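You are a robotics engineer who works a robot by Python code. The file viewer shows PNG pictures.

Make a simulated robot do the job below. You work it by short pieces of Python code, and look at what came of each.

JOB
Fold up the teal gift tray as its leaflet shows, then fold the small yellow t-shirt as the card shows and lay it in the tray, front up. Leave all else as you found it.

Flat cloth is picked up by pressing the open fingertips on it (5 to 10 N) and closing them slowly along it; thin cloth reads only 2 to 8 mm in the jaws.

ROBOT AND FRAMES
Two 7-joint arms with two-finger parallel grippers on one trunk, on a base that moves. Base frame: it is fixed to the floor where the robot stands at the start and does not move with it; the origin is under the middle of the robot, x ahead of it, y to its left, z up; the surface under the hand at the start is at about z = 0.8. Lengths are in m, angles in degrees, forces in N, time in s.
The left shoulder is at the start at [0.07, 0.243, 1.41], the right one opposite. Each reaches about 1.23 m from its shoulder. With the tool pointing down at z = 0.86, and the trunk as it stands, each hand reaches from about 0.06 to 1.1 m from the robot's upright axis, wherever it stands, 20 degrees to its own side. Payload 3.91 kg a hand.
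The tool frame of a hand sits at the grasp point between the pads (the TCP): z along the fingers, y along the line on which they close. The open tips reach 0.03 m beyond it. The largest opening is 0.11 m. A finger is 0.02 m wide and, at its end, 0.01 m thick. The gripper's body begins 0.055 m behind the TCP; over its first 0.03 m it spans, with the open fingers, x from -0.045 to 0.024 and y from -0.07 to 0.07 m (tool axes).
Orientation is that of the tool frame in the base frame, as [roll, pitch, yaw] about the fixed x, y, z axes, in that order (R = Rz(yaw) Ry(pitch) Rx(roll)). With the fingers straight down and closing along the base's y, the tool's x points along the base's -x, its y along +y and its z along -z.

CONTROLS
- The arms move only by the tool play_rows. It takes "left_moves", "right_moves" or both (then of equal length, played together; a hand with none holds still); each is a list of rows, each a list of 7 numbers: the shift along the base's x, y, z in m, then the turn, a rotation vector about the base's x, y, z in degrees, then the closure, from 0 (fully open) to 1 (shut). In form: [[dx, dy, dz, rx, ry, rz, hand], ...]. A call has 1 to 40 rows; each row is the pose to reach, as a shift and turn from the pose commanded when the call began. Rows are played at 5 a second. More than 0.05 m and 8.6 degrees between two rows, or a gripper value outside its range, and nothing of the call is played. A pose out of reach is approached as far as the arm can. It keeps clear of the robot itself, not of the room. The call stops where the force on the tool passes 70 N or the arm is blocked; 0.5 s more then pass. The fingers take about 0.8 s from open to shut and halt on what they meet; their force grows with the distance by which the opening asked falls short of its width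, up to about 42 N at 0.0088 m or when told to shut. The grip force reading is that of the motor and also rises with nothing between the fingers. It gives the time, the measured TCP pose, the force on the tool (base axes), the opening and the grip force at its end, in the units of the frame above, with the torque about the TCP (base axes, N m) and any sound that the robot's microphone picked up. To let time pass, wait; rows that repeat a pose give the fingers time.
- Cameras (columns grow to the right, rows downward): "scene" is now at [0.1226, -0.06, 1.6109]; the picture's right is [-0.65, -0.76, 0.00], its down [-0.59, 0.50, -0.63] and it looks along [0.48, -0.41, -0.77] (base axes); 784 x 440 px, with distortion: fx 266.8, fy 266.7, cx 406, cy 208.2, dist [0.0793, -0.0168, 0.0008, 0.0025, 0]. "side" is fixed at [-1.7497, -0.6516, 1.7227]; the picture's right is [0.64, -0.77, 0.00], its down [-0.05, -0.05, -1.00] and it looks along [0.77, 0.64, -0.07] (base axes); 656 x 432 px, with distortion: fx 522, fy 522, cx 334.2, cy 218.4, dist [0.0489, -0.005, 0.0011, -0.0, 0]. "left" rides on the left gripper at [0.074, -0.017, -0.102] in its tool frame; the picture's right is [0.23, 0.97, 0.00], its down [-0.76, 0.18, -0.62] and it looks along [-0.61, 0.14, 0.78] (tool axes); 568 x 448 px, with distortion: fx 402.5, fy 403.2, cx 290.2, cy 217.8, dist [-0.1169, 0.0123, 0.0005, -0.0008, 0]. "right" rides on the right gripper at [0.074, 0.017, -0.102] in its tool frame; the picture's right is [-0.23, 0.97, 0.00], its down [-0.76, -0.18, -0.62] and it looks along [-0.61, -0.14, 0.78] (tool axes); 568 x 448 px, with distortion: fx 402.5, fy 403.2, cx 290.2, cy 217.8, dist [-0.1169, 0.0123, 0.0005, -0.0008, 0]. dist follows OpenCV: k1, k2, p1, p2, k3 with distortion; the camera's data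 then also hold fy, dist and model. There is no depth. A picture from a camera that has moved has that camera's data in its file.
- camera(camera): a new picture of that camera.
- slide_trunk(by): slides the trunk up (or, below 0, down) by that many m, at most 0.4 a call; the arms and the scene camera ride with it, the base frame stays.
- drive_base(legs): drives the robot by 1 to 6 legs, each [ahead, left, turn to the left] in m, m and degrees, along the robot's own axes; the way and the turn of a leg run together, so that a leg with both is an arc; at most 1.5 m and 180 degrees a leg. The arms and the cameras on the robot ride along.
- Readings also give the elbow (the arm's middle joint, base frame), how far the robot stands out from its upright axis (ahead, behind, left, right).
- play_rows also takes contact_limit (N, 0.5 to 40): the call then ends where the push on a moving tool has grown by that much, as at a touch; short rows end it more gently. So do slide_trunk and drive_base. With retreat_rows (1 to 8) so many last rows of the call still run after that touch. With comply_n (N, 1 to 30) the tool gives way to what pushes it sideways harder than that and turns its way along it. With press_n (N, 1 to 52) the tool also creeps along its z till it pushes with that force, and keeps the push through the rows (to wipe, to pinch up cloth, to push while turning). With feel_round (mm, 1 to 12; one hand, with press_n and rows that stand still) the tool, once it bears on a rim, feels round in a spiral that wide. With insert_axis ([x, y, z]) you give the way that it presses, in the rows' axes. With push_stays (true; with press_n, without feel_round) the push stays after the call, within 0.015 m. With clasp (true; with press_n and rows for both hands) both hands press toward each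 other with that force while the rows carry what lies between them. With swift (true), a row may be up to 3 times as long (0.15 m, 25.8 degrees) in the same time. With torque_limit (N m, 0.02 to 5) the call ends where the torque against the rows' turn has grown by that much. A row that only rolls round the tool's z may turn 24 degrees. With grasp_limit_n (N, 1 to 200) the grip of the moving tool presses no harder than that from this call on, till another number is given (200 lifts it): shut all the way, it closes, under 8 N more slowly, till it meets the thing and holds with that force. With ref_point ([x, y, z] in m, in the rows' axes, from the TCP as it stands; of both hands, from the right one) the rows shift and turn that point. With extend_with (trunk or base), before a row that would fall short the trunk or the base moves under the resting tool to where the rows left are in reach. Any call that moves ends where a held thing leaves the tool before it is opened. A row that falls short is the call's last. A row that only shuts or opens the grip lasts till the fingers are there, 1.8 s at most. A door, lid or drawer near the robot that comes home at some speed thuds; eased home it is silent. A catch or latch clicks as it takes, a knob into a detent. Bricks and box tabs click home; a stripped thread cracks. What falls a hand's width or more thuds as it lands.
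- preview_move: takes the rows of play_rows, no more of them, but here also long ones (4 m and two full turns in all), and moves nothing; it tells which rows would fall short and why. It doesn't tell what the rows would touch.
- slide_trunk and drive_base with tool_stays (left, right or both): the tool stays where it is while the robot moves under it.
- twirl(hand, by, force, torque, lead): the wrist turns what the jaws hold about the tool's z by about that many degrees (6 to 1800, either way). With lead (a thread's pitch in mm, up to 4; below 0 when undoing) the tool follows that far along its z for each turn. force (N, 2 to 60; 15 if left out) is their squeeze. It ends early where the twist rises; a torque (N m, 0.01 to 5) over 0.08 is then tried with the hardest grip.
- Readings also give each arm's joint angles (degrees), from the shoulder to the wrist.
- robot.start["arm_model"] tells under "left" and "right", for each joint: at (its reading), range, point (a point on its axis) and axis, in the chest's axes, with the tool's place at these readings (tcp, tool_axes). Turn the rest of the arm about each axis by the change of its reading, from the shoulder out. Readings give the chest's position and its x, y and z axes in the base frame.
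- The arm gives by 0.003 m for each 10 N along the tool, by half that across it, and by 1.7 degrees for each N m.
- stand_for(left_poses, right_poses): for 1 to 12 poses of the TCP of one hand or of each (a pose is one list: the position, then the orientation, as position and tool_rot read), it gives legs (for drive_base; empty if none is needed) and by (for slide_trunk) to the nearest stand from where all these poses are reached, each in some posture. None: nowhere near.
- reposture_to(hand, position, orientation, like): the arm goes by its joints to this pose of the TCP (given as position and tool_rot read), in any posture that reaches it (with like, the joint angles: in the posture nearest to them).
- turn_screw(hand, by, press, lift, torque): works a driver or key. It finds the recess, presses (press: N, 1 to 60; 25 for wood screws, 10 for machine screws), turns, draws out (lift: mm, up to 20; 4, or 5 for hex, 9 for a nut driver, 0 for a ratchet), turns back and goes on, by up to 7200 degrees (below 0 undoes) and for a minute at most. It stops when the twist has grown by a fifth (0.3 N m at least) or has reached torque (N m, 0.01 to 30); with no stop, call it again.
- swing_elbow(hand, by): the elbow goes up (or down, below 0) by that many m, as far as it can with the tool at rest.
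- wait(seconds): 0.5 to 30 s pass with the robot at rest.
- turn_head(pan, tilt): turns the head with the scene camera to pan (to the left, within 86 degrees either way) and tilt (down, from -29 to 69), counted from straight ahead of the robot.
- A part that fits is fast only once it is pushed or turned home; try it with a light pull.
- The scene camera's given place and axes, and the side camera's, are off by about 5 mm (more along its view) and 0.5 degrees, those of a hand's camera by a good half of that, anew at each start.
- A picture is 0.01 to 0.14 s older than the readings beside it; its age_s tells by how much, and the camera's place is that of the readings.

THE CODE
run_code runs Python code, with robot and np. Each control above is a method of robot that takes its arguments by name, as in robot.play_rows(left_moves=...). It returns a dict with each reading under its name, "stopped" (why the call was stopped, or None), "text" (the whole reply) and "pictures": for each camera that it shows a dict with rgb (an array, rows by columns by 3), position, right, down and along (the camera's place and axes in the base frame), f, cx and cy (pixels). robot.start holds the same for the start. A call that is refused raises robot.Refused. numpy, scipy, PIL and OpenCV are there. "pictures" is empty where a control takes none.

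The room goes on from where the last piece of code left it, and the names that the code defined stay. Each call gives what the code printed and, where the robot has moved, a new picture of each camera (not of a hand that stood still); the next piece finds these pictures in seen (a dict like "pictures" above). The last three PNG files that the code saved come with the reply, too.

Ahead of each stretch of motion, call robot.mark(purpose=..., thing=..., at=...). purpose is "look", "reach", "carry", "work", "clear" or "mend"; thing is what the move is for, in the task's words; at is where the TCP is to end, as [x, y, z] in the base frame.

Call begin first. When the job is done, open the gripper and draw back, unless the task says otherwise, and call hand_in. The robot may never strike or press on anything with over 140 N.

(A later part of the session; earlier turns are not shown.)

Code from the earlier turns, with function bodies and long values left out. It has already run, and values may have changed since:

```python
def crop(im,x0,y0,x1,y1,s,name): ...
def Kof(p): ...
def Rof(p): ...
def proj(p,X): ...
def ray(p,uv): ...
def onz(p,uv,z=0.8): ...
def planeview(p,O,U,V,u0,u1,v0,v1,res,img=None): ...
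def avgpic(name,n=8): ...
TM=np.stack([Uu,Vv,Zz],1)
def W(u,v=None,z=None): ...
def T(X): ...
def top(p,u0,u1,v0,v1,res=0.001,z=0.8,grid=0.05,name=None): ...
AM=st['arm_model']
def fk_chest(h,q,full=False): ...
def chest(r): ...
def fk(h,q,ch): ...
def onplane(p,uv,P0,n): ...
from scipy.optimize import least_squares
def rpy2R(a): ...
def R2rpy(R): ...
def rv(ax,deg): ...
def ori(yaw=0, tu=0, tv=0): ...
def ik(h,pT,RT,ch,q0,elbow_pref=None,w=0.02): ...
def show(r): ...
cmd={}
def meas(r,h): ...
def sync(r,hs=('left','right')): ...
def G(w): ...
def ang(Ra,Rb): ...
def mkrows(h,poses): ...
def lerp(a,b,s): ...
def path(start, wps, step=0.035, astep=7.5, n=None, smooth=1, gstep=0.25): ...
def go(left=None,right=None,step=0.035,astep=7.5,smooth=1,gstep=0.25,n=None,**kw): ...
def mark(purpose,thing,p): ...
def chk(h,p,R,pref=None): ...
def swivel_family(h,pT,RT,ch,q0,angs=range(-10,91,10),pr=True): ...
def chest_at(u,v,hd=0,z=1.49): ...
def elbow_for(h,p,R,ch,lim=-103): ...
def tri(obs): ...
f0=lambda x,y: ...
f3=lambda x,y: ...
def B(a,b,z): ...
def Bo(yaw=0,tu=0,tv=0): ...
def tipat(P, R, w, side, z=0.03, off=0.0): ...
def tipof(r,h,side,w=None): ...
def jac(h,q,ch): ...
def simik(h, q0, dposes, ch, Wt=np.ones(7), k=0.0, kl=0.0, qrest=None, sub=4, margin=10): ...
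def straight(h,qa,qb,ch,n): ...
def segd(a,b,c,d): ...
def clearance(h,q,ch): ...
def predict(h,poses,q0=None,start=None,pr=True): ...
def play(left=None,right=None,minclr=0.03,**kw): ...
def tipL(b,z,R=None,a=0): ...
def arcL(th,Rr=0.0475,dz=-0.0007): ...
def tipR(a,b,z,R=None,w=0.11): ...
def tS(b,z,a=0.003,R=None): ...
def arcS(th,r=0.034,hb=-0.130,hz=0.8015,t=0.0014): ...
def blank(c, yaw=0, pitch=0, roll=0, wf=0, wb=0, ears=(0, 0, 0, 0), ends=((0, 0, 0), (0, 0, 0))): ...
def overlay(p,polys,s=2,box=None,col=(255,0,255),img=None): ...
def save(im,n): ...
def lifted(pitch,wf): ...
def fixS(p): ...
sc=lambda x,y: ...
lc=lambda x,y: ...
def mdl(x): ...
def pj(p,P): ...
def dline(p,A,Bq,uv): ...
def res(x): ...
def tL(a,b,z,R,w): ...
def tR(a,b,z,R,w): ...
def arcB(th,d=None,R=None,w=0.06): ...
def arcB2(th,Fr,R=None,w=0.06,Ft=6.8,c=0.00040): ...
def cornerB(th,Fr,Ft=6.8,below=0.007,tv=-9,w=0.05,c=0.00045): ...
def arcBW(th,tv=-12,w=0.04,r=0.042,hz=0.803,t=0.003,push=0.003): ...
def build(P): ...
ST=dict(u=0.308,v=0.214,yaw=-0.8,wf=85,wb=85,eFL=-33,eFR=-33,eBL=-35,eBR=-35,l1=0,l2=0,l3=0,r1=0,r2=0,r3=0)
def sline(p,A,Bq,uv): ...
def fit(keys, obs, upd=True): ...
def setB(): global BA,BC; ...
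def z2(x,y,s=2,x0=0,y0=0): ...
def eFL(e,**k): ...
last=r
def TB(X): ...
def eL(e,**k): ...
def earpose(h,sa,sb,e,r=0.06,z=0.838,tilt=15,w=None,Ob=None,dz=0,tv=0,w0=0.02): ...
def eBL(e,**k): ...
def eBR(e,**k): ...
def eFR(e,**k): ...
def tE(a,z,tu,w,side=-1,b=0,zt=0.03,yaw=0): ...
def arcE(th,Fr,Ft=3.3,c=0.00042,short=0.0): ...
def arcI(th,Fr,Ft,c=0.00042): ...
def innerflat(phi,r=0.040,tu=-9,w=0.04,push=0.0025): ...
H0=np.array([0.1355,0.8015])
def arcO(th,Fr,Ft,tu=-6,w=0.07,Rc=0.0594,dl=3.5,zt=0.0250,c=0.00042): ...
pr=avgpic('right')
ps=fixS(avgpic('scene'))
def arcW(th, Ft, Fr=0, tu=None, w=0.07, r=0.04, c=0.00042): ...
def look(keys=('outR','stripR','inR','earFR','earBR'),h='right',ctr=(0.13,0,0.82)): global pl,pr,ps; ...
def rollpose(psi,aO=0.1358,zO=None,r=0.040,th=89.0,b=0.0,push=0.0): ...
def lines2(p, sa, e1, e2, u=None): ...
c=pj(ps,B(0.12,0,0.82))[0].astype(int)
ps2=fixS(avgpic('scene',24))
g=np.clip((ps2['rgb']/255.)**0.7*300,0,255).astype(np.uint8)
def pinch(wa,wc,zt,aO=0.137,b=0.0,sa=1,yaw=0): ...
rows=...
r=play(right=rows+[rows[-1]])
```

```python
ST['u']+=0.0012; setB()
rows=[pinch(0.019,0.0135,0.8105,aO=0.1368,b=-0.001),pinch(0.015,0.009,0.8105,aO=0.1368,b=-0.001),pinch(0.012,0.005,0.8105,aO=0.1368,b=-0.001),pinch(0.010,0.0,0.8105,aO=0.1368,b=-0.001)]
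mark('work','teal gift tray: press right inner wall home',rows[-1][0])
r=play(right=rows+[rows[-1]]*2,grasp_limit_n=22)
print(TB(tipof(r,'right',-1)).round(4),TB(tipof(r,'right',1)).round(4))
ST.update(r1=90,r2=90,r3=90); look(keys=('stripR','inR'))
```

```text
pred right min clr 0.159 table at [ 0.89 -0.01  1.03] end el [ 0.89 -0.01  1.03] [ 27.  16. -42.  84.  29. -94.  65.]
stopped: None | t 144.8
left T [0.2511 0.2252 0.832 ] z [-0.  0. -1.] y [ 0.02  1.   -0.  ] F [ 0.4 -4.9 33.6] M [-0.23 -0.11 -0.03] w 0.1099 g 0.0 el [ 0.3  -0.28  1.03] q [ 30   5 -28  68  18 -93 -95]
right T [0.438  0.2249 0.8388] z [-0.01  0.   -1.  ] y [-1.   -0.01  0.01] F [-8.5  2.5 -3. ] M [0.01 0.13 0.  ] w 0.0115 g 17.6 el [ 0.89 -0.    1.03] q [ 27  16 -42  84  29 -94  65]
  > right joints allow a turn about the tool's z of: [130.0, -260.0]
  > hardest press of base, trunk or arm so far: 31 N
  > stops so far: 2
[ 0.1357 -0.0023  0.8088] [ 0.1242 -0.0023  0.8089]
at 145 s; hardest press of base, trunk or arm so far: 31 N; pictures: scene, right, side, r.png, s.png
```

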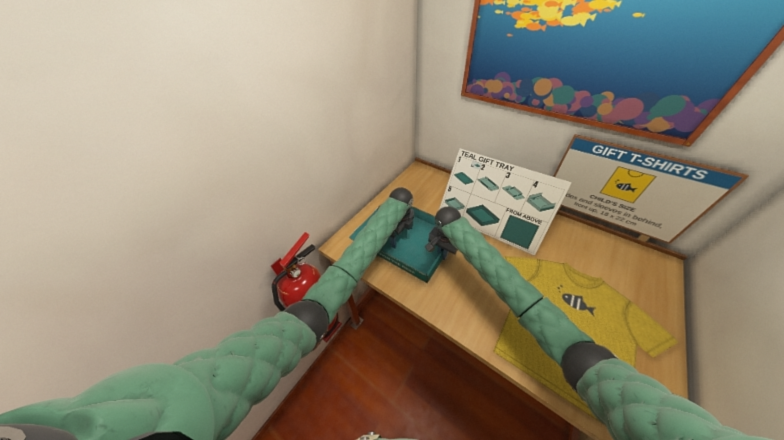

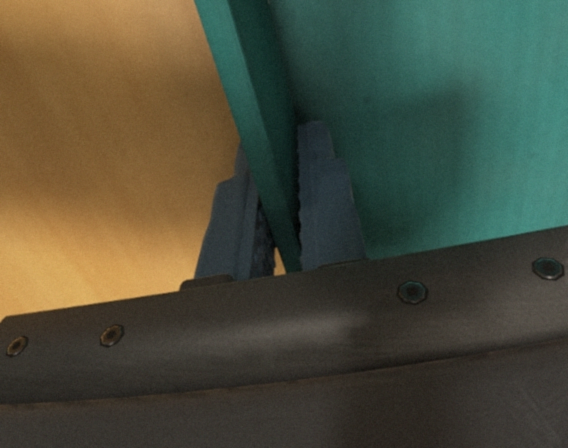

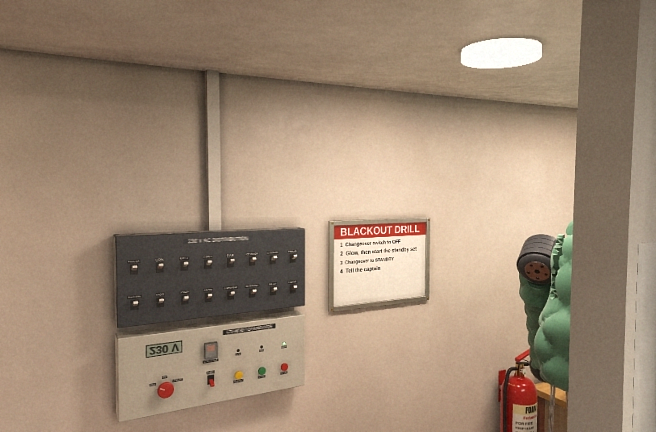

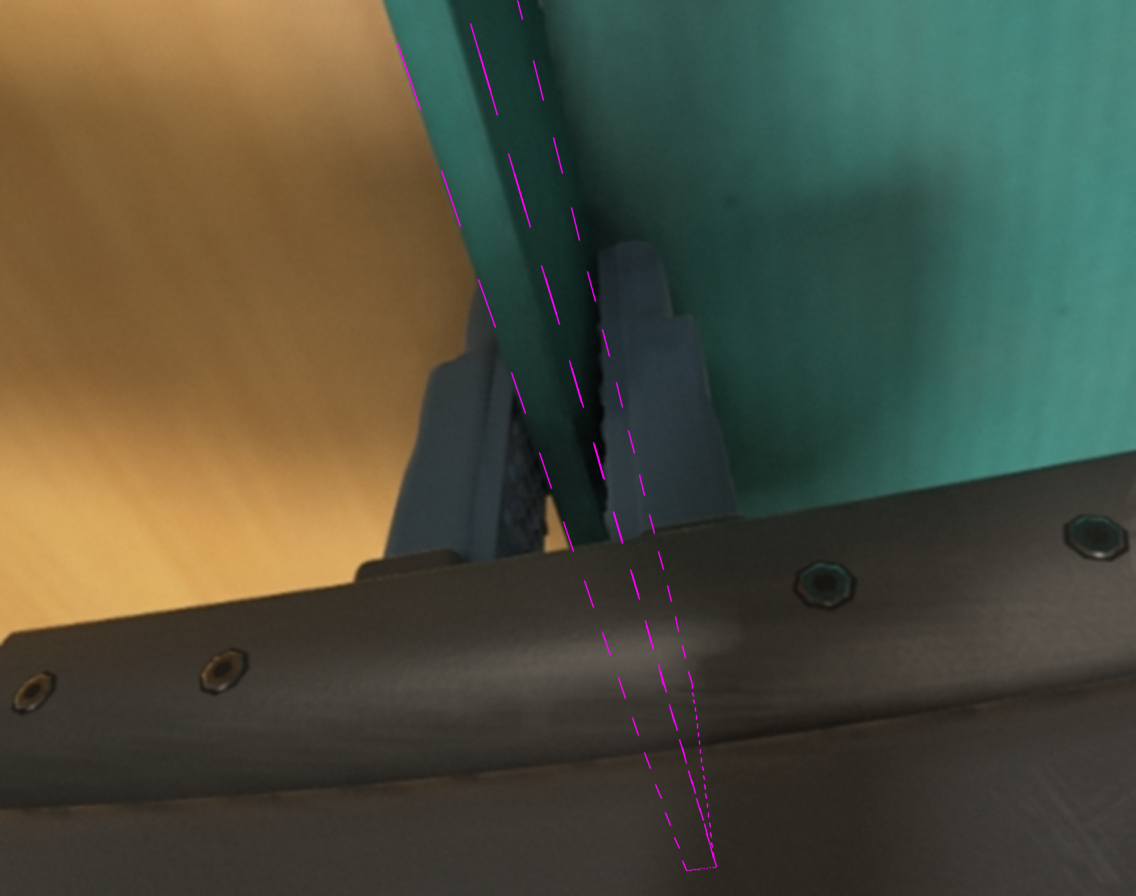

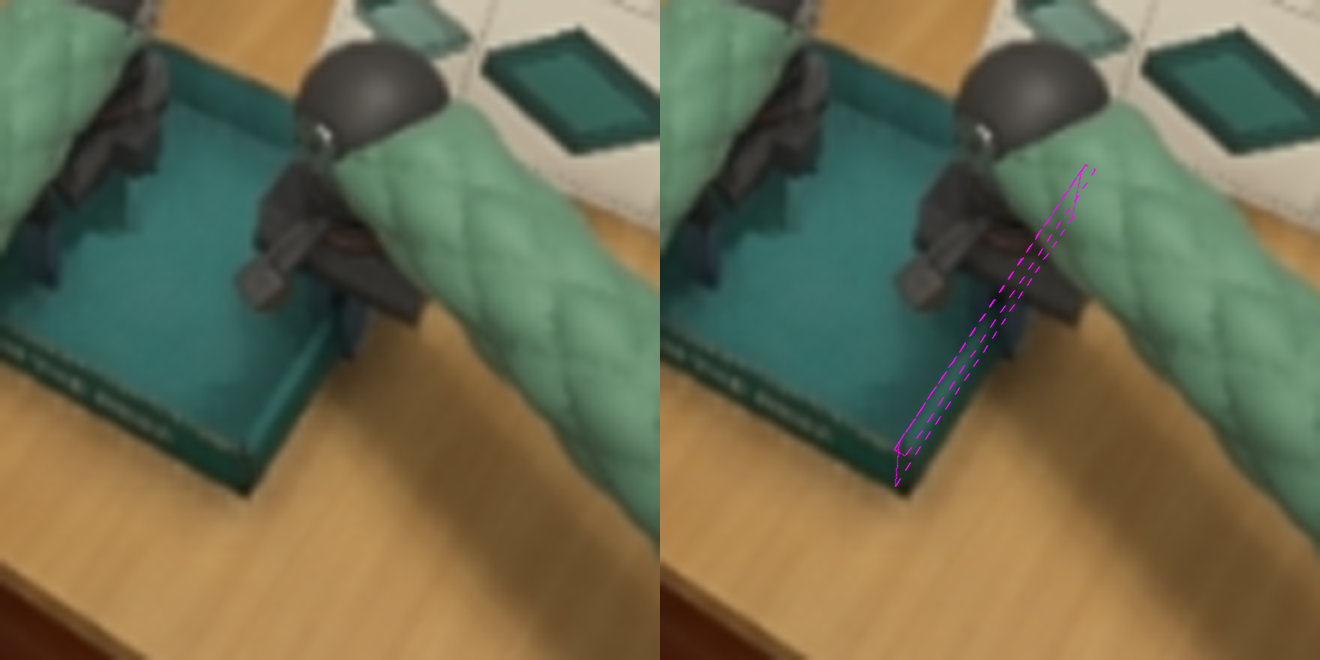

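```python
print(last['text']); print([k for k in last if k not in('text','pictures')])
pr=avgpic('right',16)
g=np.clip((pr['rgb']/255.)**0.6*330,0,255).astype(np.uint8)
L={'a%d'%i:[B(a,-0.12,z),B(a,0.12,z)] for i,(a,z) in enumerate([(0.137,0.856),(0.1275,0.856),(0.1275,0.803),(0.120,0.803)])}
save(np.hstack([overlay(pr,{},4,(180,0,330,270),img=g),overlay(pr,L,4,(180,0,330,270),img=g)]),'r.png')
print(TB(T(pr['position'])))
```

```text
clock: 144.8
left_position: [0.7594, -0.1539, 0.832]
left_tool_rot: [-180.0, -0.1, 67.4]
left_wrist_force: [-4.7, 1.4, 33.6]
left_mean force: [-4.53, 0.21, 33.33]
left_wrist_torque: [-0.02, 0.26, -0.03]
left_width: 0.1099
left_grip_force: 0.0
left_joint angles: [30.5, 5.4, -28.3, 68.4, 17.9, -93.2, -95.4]
left_elbow: [0.271, -0.018, 1.032]
right_position: [0.6904, -0.3275, 0.8388]
right_tool_rot: [179.5, 0.2, 158.7]
right_wrist_force: [5.5, 7.0, -3.0]
right_mean force: [4.61, 8.43, -2.26]
right_wrist_torque: [0.12, -0.06, 0.0]
right_width: 0.0115
right_grip_force: 17.6
right_joint angles: [27.3, 16.3, -41.9, 83.6, 29.3, -93.8, 65.3]
right_elbow: [0.31, -0.664, 1.027]
right joints allow a turn about the tool's z of: [130.0, -260.0]
trunk travel left (down, up): [-0.926, 0.014]
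robot x, y, heading: [-0.0686, -0.3367, 6.6]
stands out: [0.91, 0.27, 0.36, 0.47]
chest position: [-0.0565, -0.3345, 1.4806]
chest axes: [[0.9933, 0.1157, -0.0069], [-0.1157, 0.9933, 0.0003], [0.0069, 0.0005, 1.0]]
head pan, tilt: [5.1, 44.9]
hardest press of base, trunk or arm so far: 31 N
stops so far: 2
['stopped', 'clock', 'left_position', 'left_tool_rot', 'left_wrist_force', 'left_mean force', 'left_wrist_torque', 'left_width', 'left_grip_force', 'left_joint angles', 'left_elbow', 'right_position', 'right_tool_rot', 'right_wrist_force', 'right_mean force', 'right_wrist_torque', 'right_width', 'right_grip_force', 'right_joint angles', 'right_elbow', "right joints allow a turn about the tool's z of", 'trunk travel left (down, up)', 'robot x, y, heading', 'stands out', 'chest position', 'chest axes', 'head pan, tilt', 'hardest press of base, trunk or arm so far', 'stops so far']
[ 0.1136 -0.0764  0.9406]
at 146 s; hardest press of base, trunk or arm so far: 31 N; pictures: r.png
```

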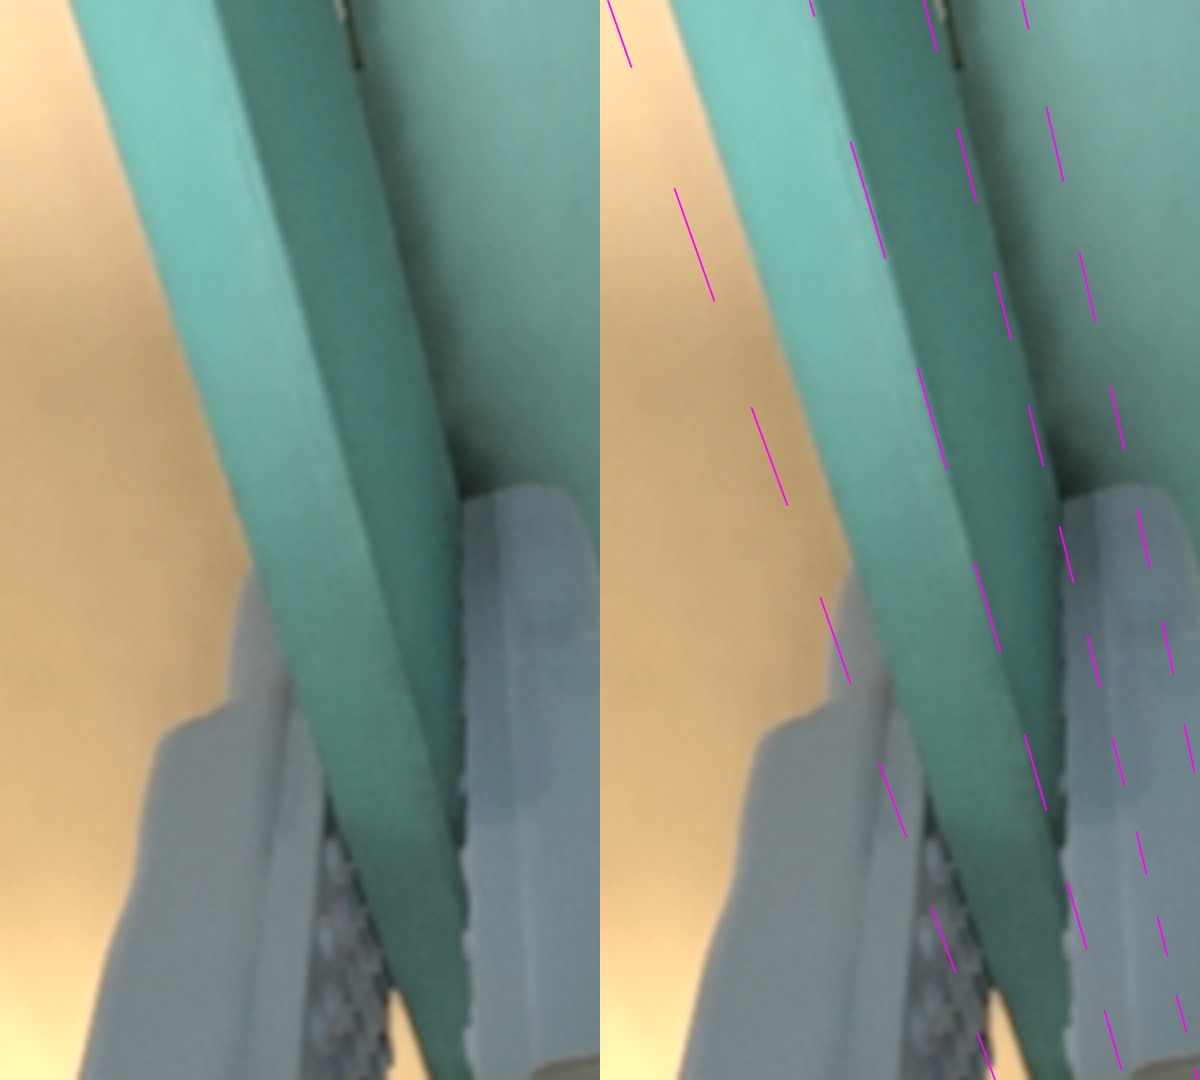

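```python
rows=[pinch(0.010,0.0,z,aO=0.1368,b=-0.001) for z in (0.808,0.8055,0.803,0.801,0.7995)]
mark('work','teal gift tray: press right tabs into slots',rows[-1][0])
r=play(right=rows+[rows[-1]]*2)
print(TB(tipof(r,'right',-1)).round(4),TB(tipof(r,'right',1)).round(4))
pr=avgpic('right',16)
g=np.clip((pr['rgb']/255.)**0.6*330,0,255).astype(np.uint8)
save(np.hstack([overlay(pr,{},4,(180,0,330,270),img=g),overlay(pr,L,4,(180,0,330,270),img=g)]),'r.png')
```

```text
pred right min clr 0.157 table at [ 0.89 -0.01  1.03] end el [ 0.89 -0.01  1.03] [ 27.  16. -42.  83.  29. -93.  65.]
stopped: None | t 147.3
left T [0.2511 0.2252 0.832 ] z [-0.  0. -1.] y [ 0.02  1.   -0.  ] F [-0.1 -3.  32.3] M [-0.27 -0.11 -0.03] w 0.1099 g 0.0 el [ 0.3  -0.28  1.03] q [ 31   5 -28  68  18 -93 -96]
right T [0.4393 0.225  0.8385] z [-0.  0. -1.] y [-1.   -0.01 -0.  ] F [ 1.8 -3.6 19.3] M [ 0.06 -0.21 -0.01] w 0.0085 g 18.5 el [ 0.89 -0.    1.03] q [ 28  16 -42  83  29 -94  65]
  > right joints allow a turn about the tool's z of: [130.0, -260.0]
  > hardest press of base, trunk or arm so far: 31 N
  > stops so far: 2
[ 0.1358 -0.0023  0.8085] [ 0.1273 -0.0022  0.8085]
at 147 s; hardest press of base, trunk or arm so far: 31 N; pictures: scene, side, r.png
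```

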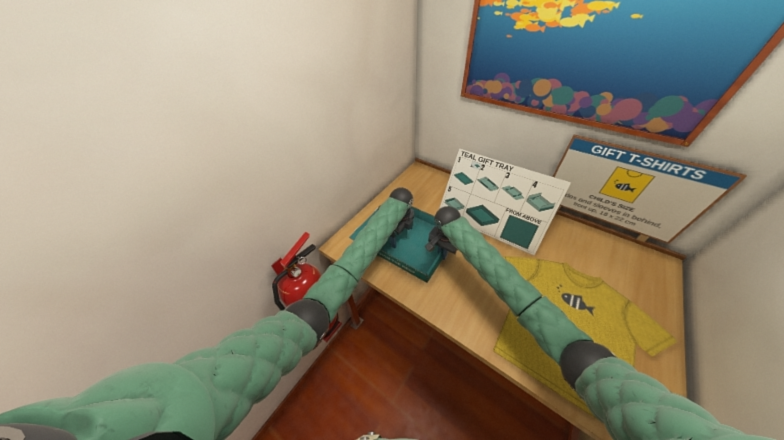

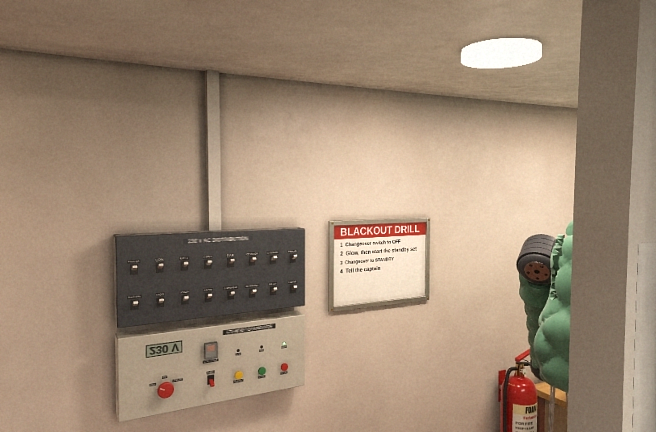

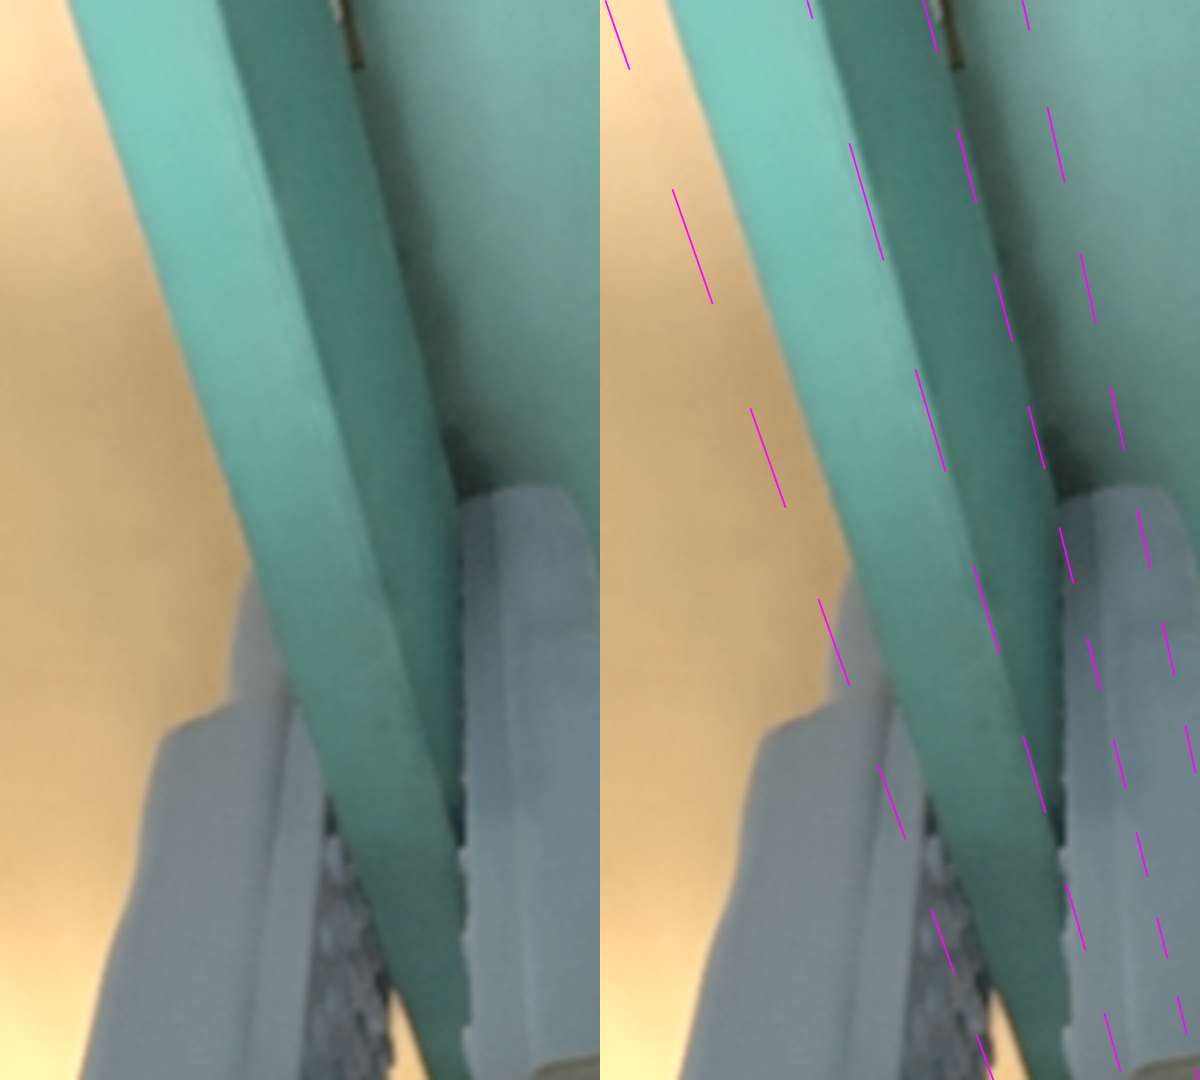

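```python
KNOWN=('clock','left_','right_','trunk travel','robot x','stands out','chest','head pan','right joints allow','left joints allow','hardest press','stops so far')
def avgpic(name,n=8):
    rs=[robot.camera(camera=name) for i in range(n)]
    for r_ in rs:
        for l in r_['text'].split('\n'):
            if any(k in l.lower() for k in ('sound','click','thud','heard','crack')): print('  cam>',l)
    ps_=[r_['pictures'][name] for r_ in rs]
    p=dict(ps_[-1]); p['rgb']=np.mean([q['rgb'].astype(float) for q in ps_],0).round().astype(np.uint8); return p
print(robot.camera(camera='right')['text'])
rows=[pinch(0.009,0.0,0.8045,aO=0.136,b=-0.002),pinch(0.009,0.008,0.808,aO=0.136,b=-0.002),pinch(0.014,0.014,0.8085,aO=0.1365,b=-0.002),pinch(0.02,0.02,0.810,aO=0.138,b=-0.002)]
mark('clear','teal gift tray: right end wall',rows[-1][0])
r=play(right=rows+[rows[-1]]*2)
print(TB(tipof(r,'right',-1)).round(4),TB(tipof(r,'right',1)).round(4))
pr=avgpic('right',16)
g=np.clip((pr['rgb']/255.)**0.6*330,0,255).astype(np.uint8)
save(np.hstack([overlay(pr,{},4,(180,0,350,270),img=g),overlay(pr,L,4,(180,0,350,270),img=g)]),'r.png')
```

```text
taken
  pred right min clr 0.161 table at [ 0.89 -0.01  1.03] end el [ 0.88 -0.01  1.03] [ 28.  16. -42.  84.  29. -95.  65.]
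stopped: None | t 148.6
left T [0.2511 0.2252 0.832 ] z [-0.  0. -1.] y [ 0.02  1.   -0.  ] F [ 0.7 -4.7 32.5] M [-0.25 -0.11 -0.05] w 0.1099 g 0.0 el [ 0.3  -0.28  1.03] q [ 31   5 -28  68  18 -93 -96]
right T [0.4353 0.2246 0.8409] z [-0. -0. -1.] y [-1.   -0.01  0.  ] F [-2.8  0.7 -0.6] M [-0.01  0.04 -0.02] w 0.02 g 1.4 el [ 0.89 -0.    1.03] q [ 28  16 -42  83  29 -94  65]
  > right joints allow a turn about the tool's z of: [130.0, -260.0]
  > hardest press of base, trunk or arm so far: 31 N
  > stops so far: 2
[ 0.1375 -0.0027  0.8109] [ 0.1175 -0.0026  0.8109]
at 149 s; hardest press of base, trunk or arm so far: 31 N; pictures: scene, right, side, r.png
```

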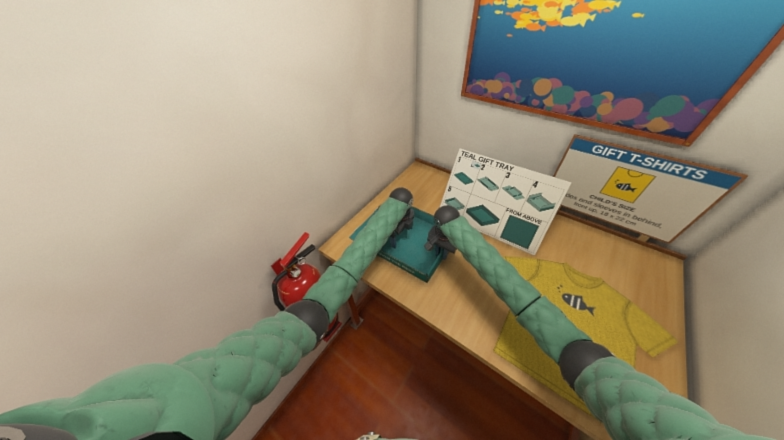

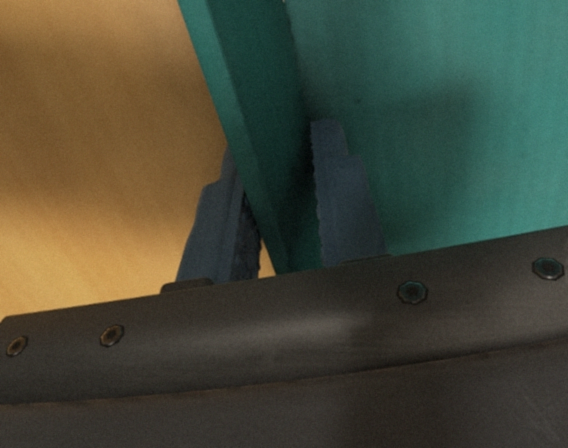

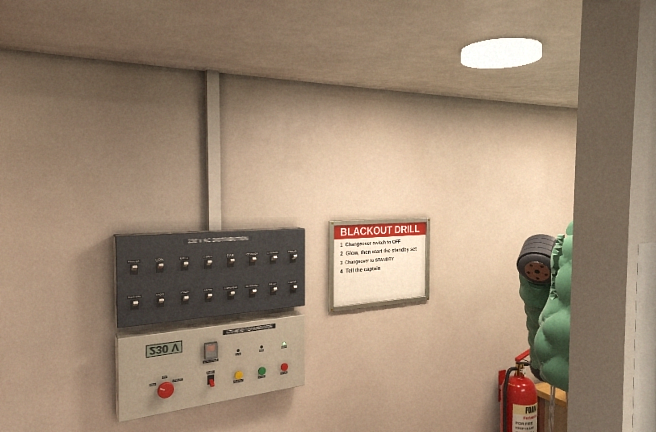

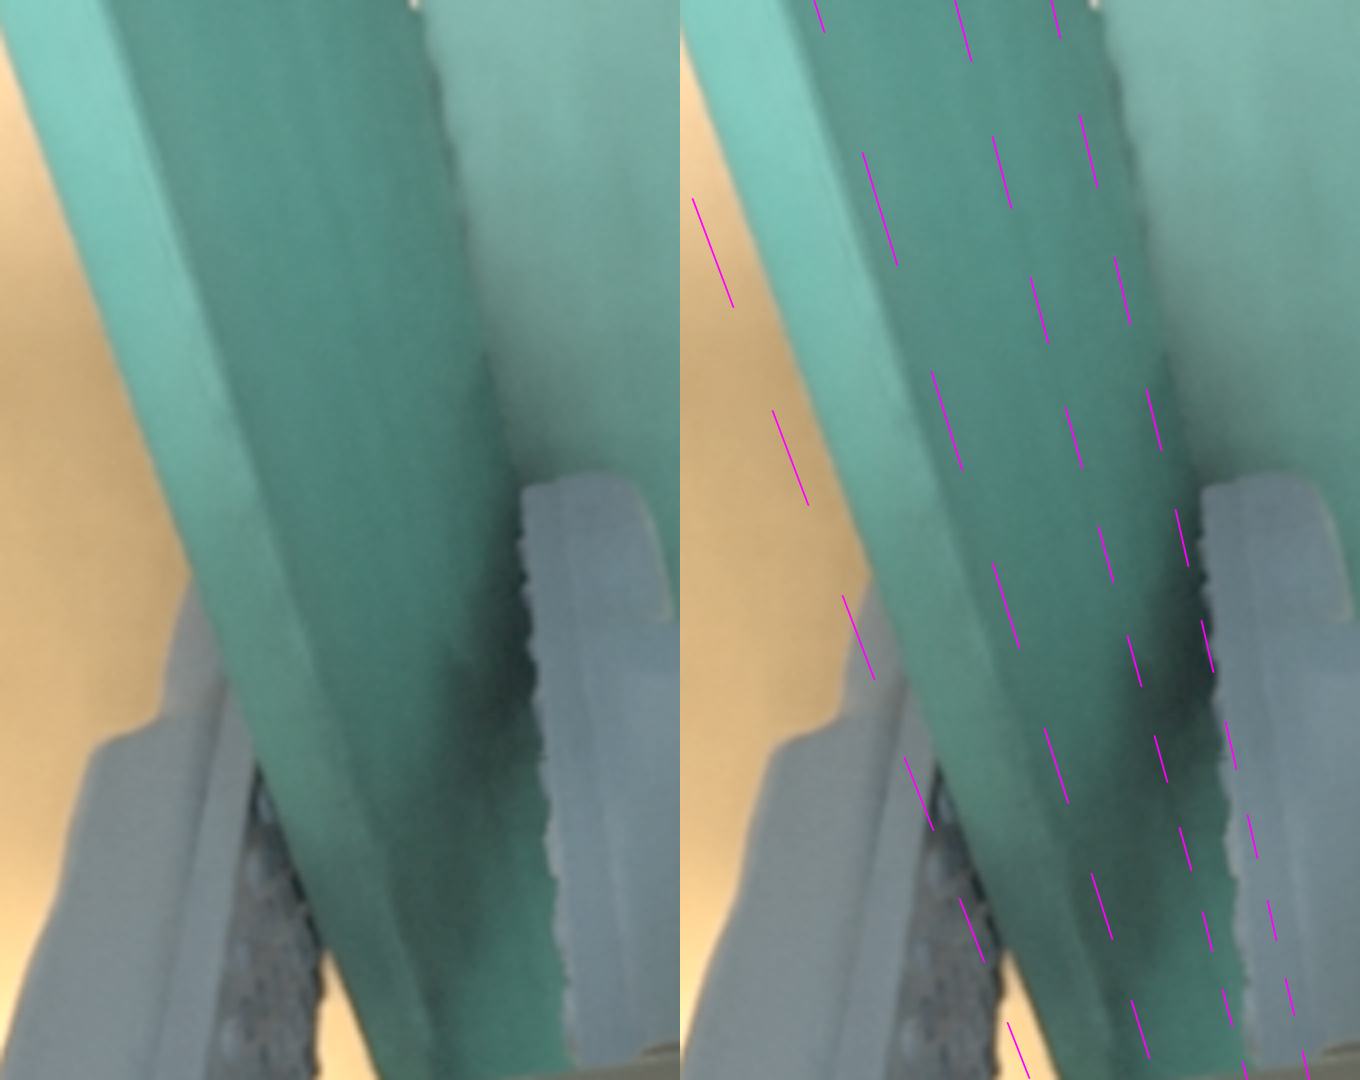

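```python
rows=[pinch(0.016,0.012,0.8115,aO=0.137,b=-0.002),pinch(0.012,0.004,0.812,aO=0.137,b=-0.002),pinch(0.009,0.0,0.812,aO=0.1375,b=-0.002)]
rows+=[rows[-1]]*2+[pinch(0.009,0.0,z,aO=0.139,b=-0.002) for z in (0.809,0.805,0.801,0.797,0.794,0.791,0.789)]
mark('work','teal gift tray: press right tabs into slots',pinch(0.009,0,0.808)[0])
r=play(right=rows+[rows[-1]]*2,grasp_limit_n=30)
print(TB(tipof(r,'right',-1)).round(4),TB(tipof(r,'right',1)).round(4))
pr=avgpic('right',16)
g=np.clip((pr['rgb']/255.)**0.6*330,0,255).astype(np.uint8)
save(np.hstack([overlay(pr,{},4,(180,0,330,270),img=g),overlay(pr,L,4,(180,0,330,270),img=g)]),'r.png')
```

```text
pred right min clr 0.156 table at [ 0.89 -0.01  1.03] end el [ 0.89 -0.01  1.03] [ 27.  16. -42.  82.  29. -92.  65.]
stopped: None | t 151.8
left T [0.251  0.2252 0.832 ] z [-0.  0. -1.] y [ 0.02  1.   -0.  ] F [ 0.8 -3.6 32.3] M [-0.24 -0.1  -0.03] w 0.1099 g 0.1 el [ 0.31 -0.28  1.03] q [ 31   5 -28  67  18 -93 -96]
right T [0.4392 0.225  0.8338] z [-0.    0.01 -1.  ] y [-1.   -0.01  0.  ] F [-3.5 -1.9 31.1] M [-0.04 -0.36 -0.05] w 0.0086 g 24.8 el [ 0.89 -0.    1.03] q [ 28  16 -42  82  29 -93  65]
  > right joints allow a turn about the tool's z of: [130.0, -260.0]
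  > hardest press of base, trunk or arm so far: 31 N
  > stops so far: 2
[ 0.1358 -0.0022  0.8038] [ 0.1272 -0.0022  0.8038]
at 152 s; hardest press of base, trunk or arm so far: 31 N; pictures: scene, right, side, r.png
```

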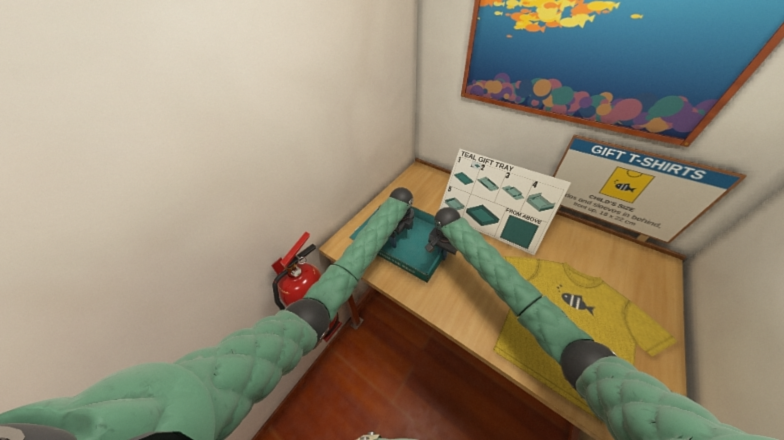

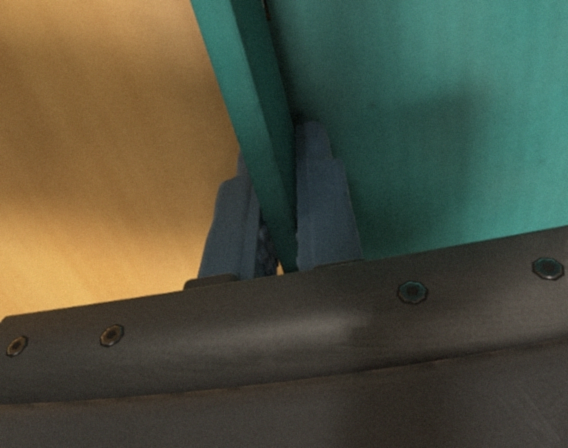

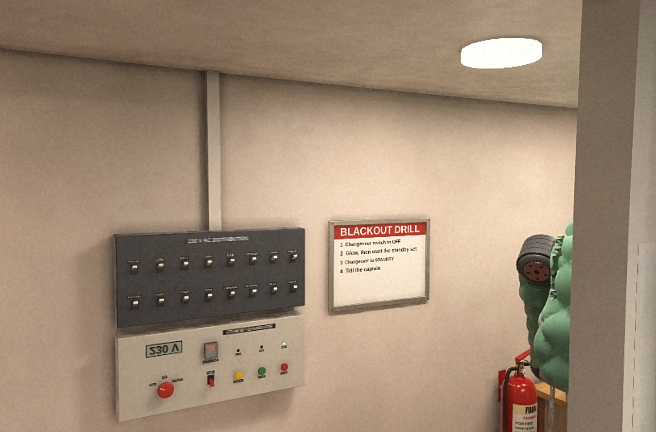

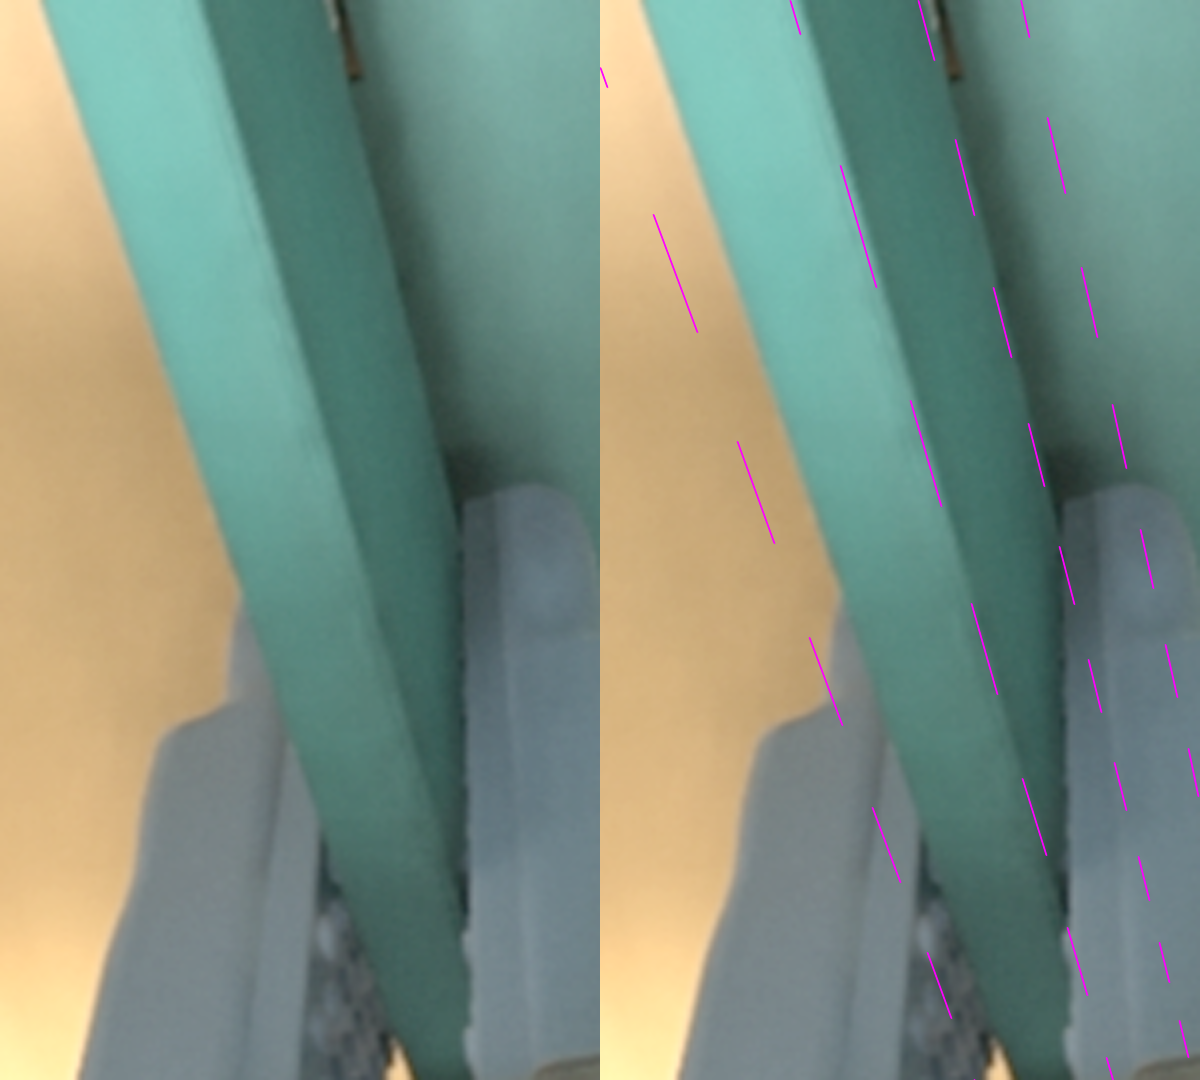

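```python
def spheres(h,q,ch,w=0.01):
    p,R,pts,_=fk(h,q,ch); p=T(p); R=TM.T@R; E,Wr=T(pts[3]),T(pts[5]); S=[]
    for s in np.linspace(0,1,14): S.append((*(E*(1-s)+Wr*s),0.05-0.008*s))
    for z in (-0.10,-0.13,-0.16,-0.19): S.append((*(p+R@[0,0,z]),0.045))
    for y in np.linspace(-0.055,0.055,7):
        for x in (-0.03,0.009): S.append((*(p+R@[x,y,-0.07]),0.018))
    S.append((*(p+R@[0.08,0.017*(1 if h=='right' else -1),-0.112]),0.028))
    for z in (0.02,0,-0.02,-0.04):
        for s in (-1,1): S.append((*(p+R@[0,s*(w/2+0.008),z]),0.012))
    return np.array(S)
def armgap(ql,qr,ch=None,wl=0.01,wr=0.01):
    ch=ch or chest(last); A_=spheres('left',ql,ch,wl); B_=spheres('right',qr,ch,wr)
    D=np.linalg.norm(A_[:,None,:3]-B_[None,:,:3],axis=2)-A_[:,None,3]-B_[None,:,3]
    i,j=np.unravel_index(D.argmin(),D.shape); return round(float(D.min()),3),int(i),int(j)
def presspose(b,z,yaw,tu,tv,a=0.1285,sa=1):
    R=Bo(yaw,tu,tv); return (B(sa*a,b,z)-R@[0,0,0.03],R,1.0)
ch=chest(last)
for br,bl,yaw,tu,tv in [(-0.002,0.09,-90,25,-20),(-0.05,0.075,-90,25,-10),(-0.05,0.075,-90,25,0),(-0.068,0.068,-90,22,0),(-0.068,0.068,-90,22,-8),(-0.068,0.068,-120,22,0),(0.07,-0.07,-90,22,10)]:
    _,trr=predict('right',path(cmd['right'],[pinch(0.009,0,0.815,b=br)]),pr=False)
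    P=presspose(bl,0.857,yaw,tu,tv)
    c,trl=predict('left',path(cmd['left'],[(cmd['left'][0]+[0.02,0,0.06],cmd['left'][1],0.3),P]),pr=False)
    print(br,bl,yaw,tu,tv,'gap',armgap(trl[-1],trr[-1]),'clr',round(c,3),trl[-1].round(),T(fk('left',trl[-1],ch)[2][3]).round(2))
```

```text
-0.002 0.09 -90 25 -20 gap (-0.002, 9, 17) clr 0.129 [  48.  -13.  -20.   35.   30. -104.  -89.] [ 0.4  -0.11  1.16]
-0.05 0.075 -90 25 -10 gap (-0.008, 9, 17) clr 0.13 [  39.  -10.  -20.   52.   30. -103.  -90.] [ 0.4  -0.17  1.09]
-0.05 0.075 -90 25 0 gap (-0.007, 9, 17) clr 0.13 [ 34.  -8. -21.  61.  30. -97. -93.] [ 0.4  -0.2   1.06]
-0.068 0.068 -90 22 0 gap (-0.016, 9, 17) clr 0.129 [ 34.  -8. -22.  63.  28. -98. -92.] [ 0.4  -0.21  1.06]
-0.068 0.068 -90 22 -8 gap (-0.015, 8, 17) clr 0.13 [  37.   -9.  -22.   57.   28. -103.  -90.] [ 0.4  -0.18  1.08]
-0.068 0.068 -120 22 0 gap (-0.005, 9, 17) clr 0.129 [  35.   -4.  -29.   63.   35.  -96. -118.] [ 0.37 -0.21  1.06]
0.07 -0.07 -90 22 10 gap (-0.02, 30, 32) clr 0.129 [ 16.   1. -23.  92.  29. -97. -92.] [ 0.4  -0.37  0.97]
at 152 s; hardest press of base, trunk or arm so far: 31 N; pictures: none, as the robot has not moved
```

```python
for br in (-0.002,0.03,-0.04):
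  _,trr=predict('right',path(cmd['right'],[pinch(0.009,0,0.815,b=br)]),pr=False)
  for bl,yaw,tu,tv in [(0.08,-90,40,-10),(0.07,-90,50,0),(0.07,-135,35,-5),(0.08,-180,30,-10),(0.05,-90,55,0),(-0.08,-90,45,15),(-0.09,-90,35,25),(-0.08,-120,45,20)]:
    P=presspose(bl,0.857,yaw,tu,tv)
    c,trl=predict('left',path(cmd['left'],[(cmd['left'][0]+[0.02,0,0.06],cmd['left'][1],0.3),P]),pr=False)
    print(br,bl,yaw,tu,tv,'gap',armgap(trl[-1],trr[-1]),'clr',round(c,3),trl[-1].round(),T(fk('left',trl[-1],ch)[2][3]).round(2))
print(np.array(AM['left']['range']))
```

```text
-0.002 0.08 -90 40 -10 gap (-0.006, 19, 30) clr 0.129 [  40.  -11.  -13.   46.   39. -102.  -94.] [ 0.39 -0.16  1.1 ]
-0.002 0.07 -90 50 0 gap (-0.007, 21, 30) clr 0.129 [  36.   -9.   -9.   52.   47. -100. -101.] [ 0.4  -0.19  1.07]
-0.002 0.07 -135 35 -5 gap (-0.01, 20, 30) clr 0.129 [  38.   -5.  -25.   55.   47.  -98. -135.] [ 0.36 -0.19  1.08]
-0.002 0.08 -180 30 -10 gap (0.011, 22, 30) clr 0.13 [  45.   -1.  -42.   49.   59.  -94. -174.] [ 0.31 -0.16  1.12]
-0.002 0.05 -90 55 0 gap (-0.009, 22, 30) clr 0.129 [  33.   -9.   -7.   54.   50. -102. -101.] [ 0.4  -0.21  1.06]
-0.002 -0.08 -90 45 15 gap (-0.013, 26, 32) clr 0.129 [  14.   -2.  -12.   87.   49.  -98. -103.] [ 0.42 -0.38  0.97]
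-0.002 -0.09 -90 35 25 gap (-0.024, 28, 32) clr 0.129 [   9.    2.  -17.   96.   43.  -87. -105.] [ 0.41 -0.43  0.95]
-0.002 -0.08 -120 45 20 gap (-0.024, 30, 32) clr 0.13 [  14.    5.  -19.   89.   57.  -89. -133.] [ 0.36 -0.4   0.97]
0.03 0.08 -90 40 -10 gap (-0.016, 18, 15) clr 0.129 [  40.  -11.  -13.   46.   39. -102.  -94.] [ 0.39 -0.16  1.1 ]
0.03 0.07 -90 50 0 gap (-0.017, 39, 30) clr 0.129 [  36.   -9.   -9.   52.   47. -100. -101.] [ 0.4  -0.19  1.07]
0.03 0.07 -135 35 -5 gap (-0.018, 39, 30) clr 0.129 [  38.   -5.  -25.   55.   47.  -98. -135.] [ 0.36 -0.19  1.08]
0.03 0.08 -180 30 -10 gap (-0.018, 30, 15) clr 0.13 [  45.   -1.  -42.   49.   59.  -94. -174.] [ 0.31 -0.16  1.12]
0.03 0.05 -90 55 0 gap (-0.013, 33, 38) clr 0.129 [  33.   -9.   -7.   54.   50. -102. -101.] [ 0.4  -0.21  1.06]
0.03 -0.08 -90 45 15 gap (-0.013, 30, 32) clr 0.129 [  14.   -2.  -12.   87.   49.  -98. -103.] [ 0.42 -0.38  0.97]
0.03 -0.09 -90 35 25 gap (-0.01, 30, 32) clr 0.129 [   9.    2.  -17.   96.   43.  -87. -105.] [ 0.41 -0.43  0.95]
0.03 -0.08 -120 45 20 gap (-0.006, 30, 32) clr 0.13 [  14.    5.  -19.   89.   57.  -89. -133.] [ 0.36 -0.4   0.97]
-0.04 0.08 -90 40 -10 gap (0.021, 8, 17) clr 0.129 [  40.  -11.  -13.   46.   39. -102.  -94.] [ 0.39 -0.16  1.1 ]
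-0.04 0.07 -90 50 0 gap (0.004, 19, 30) clr 0.129 [  36.   -9.   -9.   52.   47. -100. -101.] [ 0.4  -0.19  1.07]
-0.04 0.07 -135 35 -5 gap (0.003, 18, 30) clr 0.129 [  38.   -5.  -25.   55.   47.  -98. -135.] [ 0.36 -0.19  1.08]
-0.04 0.08 -180 30 -10 gap (0.03, 9, 17) clr 0.13 [  45.   -1.  -42.   49.   59.  -94. -174.] [ 0.31 -0.16  1.12]
-0.04 0.05 -90 55 0 gap (-0.009, 18, 30) clr 0.129 [  33.   -9.   -7.   54.   50. -102. -101.] [ 0.4  -0.21  1.06]
-0.04 -0.08 -90 45 15 gap (-0.011, 30, 15) clr 0.129 [  14.   -2.  -12.   87.   49.  -98. -103.] [ 0.42 -0.38  0.97]
-0.04 -0.09 -90 35 25 gap (-0.028, 26, 32) clr 0.129 [   9.    2.  -17.   96.   43.  -87. -105.] [ 0.41 -0.43  0.95]
-0.04 -0.08 -120 45 20 gap (-0.013, 26, 32) clr 0.13 [  14.    5.  -19.   89.   57.  -89. -133.] [ 0.36 -0.4   0.97]
[[ -66.  170.]
 [ -23.  147.]
 [-147.  147.]
 [   2.  144.]
 [-164.  164.]
 [-115.  115.]
 [-172.  172.]]
at 152 s; hardest press of base, trunk or arm so far: 31 N; pictures: none, as the robot has not moved
```

```python
for br in (-0.05,-0.068):
  _,trr=predict('right',path(cmd['right'],[pinch(0.009,0,0.815,b=br)]),pr=False)
  for bl,yaw,tu,tv in [(0.075,-90,35,-10),(0.075,-90,40,-5),(0.075,-90,45,-5),(0.075,-120,35,-8),(0.075,-120,40,0),(0.075,-150,30,-8),(0.068,-90,45,0)]:
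    P=presspose(bl,0.857,yaw,tu,tv)
    c,trl=predict('left',path(cmd['left'],[(cmd['left'][0]+[0.02,0,0.06],cmd['left'][1],0.3),P]),pr=False)
    print(br,bl,yaw,tu,tv,'gap',armgap(trl[-1],trr[-1]),'clr',round(c,3),trl[-1].round(),T(fk('left',trl[-1],ch)[2][3]).round(2))
```

```text
-0.05 0.075 -90 35 -10 gap (0.01, 8, 17) clr 0.129 [  39.  -10.  -16.   49.   36. -103.  -92.] [ 0.4  -0.17  1.09]
-0.05 0.075 -90 40 -5 gap (0.019, 19, 30) clr 0.129 [  37.  -10.  -14.   52.   40. -101.  -96.] [ 0.4  -0.18  1.08]
-0.05 0.075 -90 45 -5 gap (0.019, 19, 30) clr 0.13 [  38.  -10.  -11.   49.   43. -101.  -97.] [ 0.39 -0.18  1.08]
-0.05 0.075 -120 35 -8 gap (0.02, 9, 17) clr 0.13 [  39.   -7.  -22.   51.   43. -100. -121.] [ 0.37 -0.18  1.09]
-0.05 0.075 -120 40 0 gap (0.005, 18, 30) clr 0.129 [  36.   -6.  -20.   55.   47.  -96. -125.] [ 0.37 -0.2   1.07]
-0.05 0.075 -150 30 -8 gap (0.017, 9, 17) clr 0.129 [  41.   -4.  -30.   52.   47.  -98. -147.] [ 0.35 -0.18  1.1 ]
-0.05 0.068 -90 45 0 gap (0.007, 19, 30) clr 0.13 [ 35.  -9. -12.  55.  44. -99. -99.] [ 0.4  -0.2   1.07]
-0.068 0.075 -90 35 -10 gap (0.006, 8, 17) clr 0.129 [  39.  -10.  -16.   49.   36. -103.  -92.] [ 0.4  -0.17  1.09]
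-0.068 0.075 -90 40 -5 gap (0.017, 8, 17) clr 0.129 [  37.  -10.  -14.   52.   40. -101.  -96.] [ 0.4  -0.18  1.08]
-0.068 0.075 -90 45 -5 gap (0.026, 8, 17) clr 0.13 [  38.  -10.  -11.   49.   43. -101.  -97.] [ 0.39 -0.18  1.08]
-0.068 0.075 -120 35 -8 gap (0.016, 8, 17) clr 0.13 [  39.   -7.  -22.   51.   43. -100. -121.] [ 0.37 -0.18  1.09]
-0.068 0.075 -120 40 0 gap (0.021, 18, 30) clr 0.129 [  36.   -6.  -20.   55.   47.  -96. -125.] [ 0.37 -0.2   1.07]
-0.068 0.075 -150 30 -8 gap (0.017, 8, 17) clr 0.129 [  41.   -4.  -30.   52.   47.  -98. -147.] [ 0.35 -0.18  1.1 ]
-0.068 0.068 -90 45 0 gap (0.023, 19, 30) clr 0.13 [ 35.  -9. -12.  55.  44. -99. -99.] [ 0.4  -0.2   1.07]
at 152 s; hardest press of base, trunk or arm so far: 31 N; pictures: none, as the robot has not moved
```

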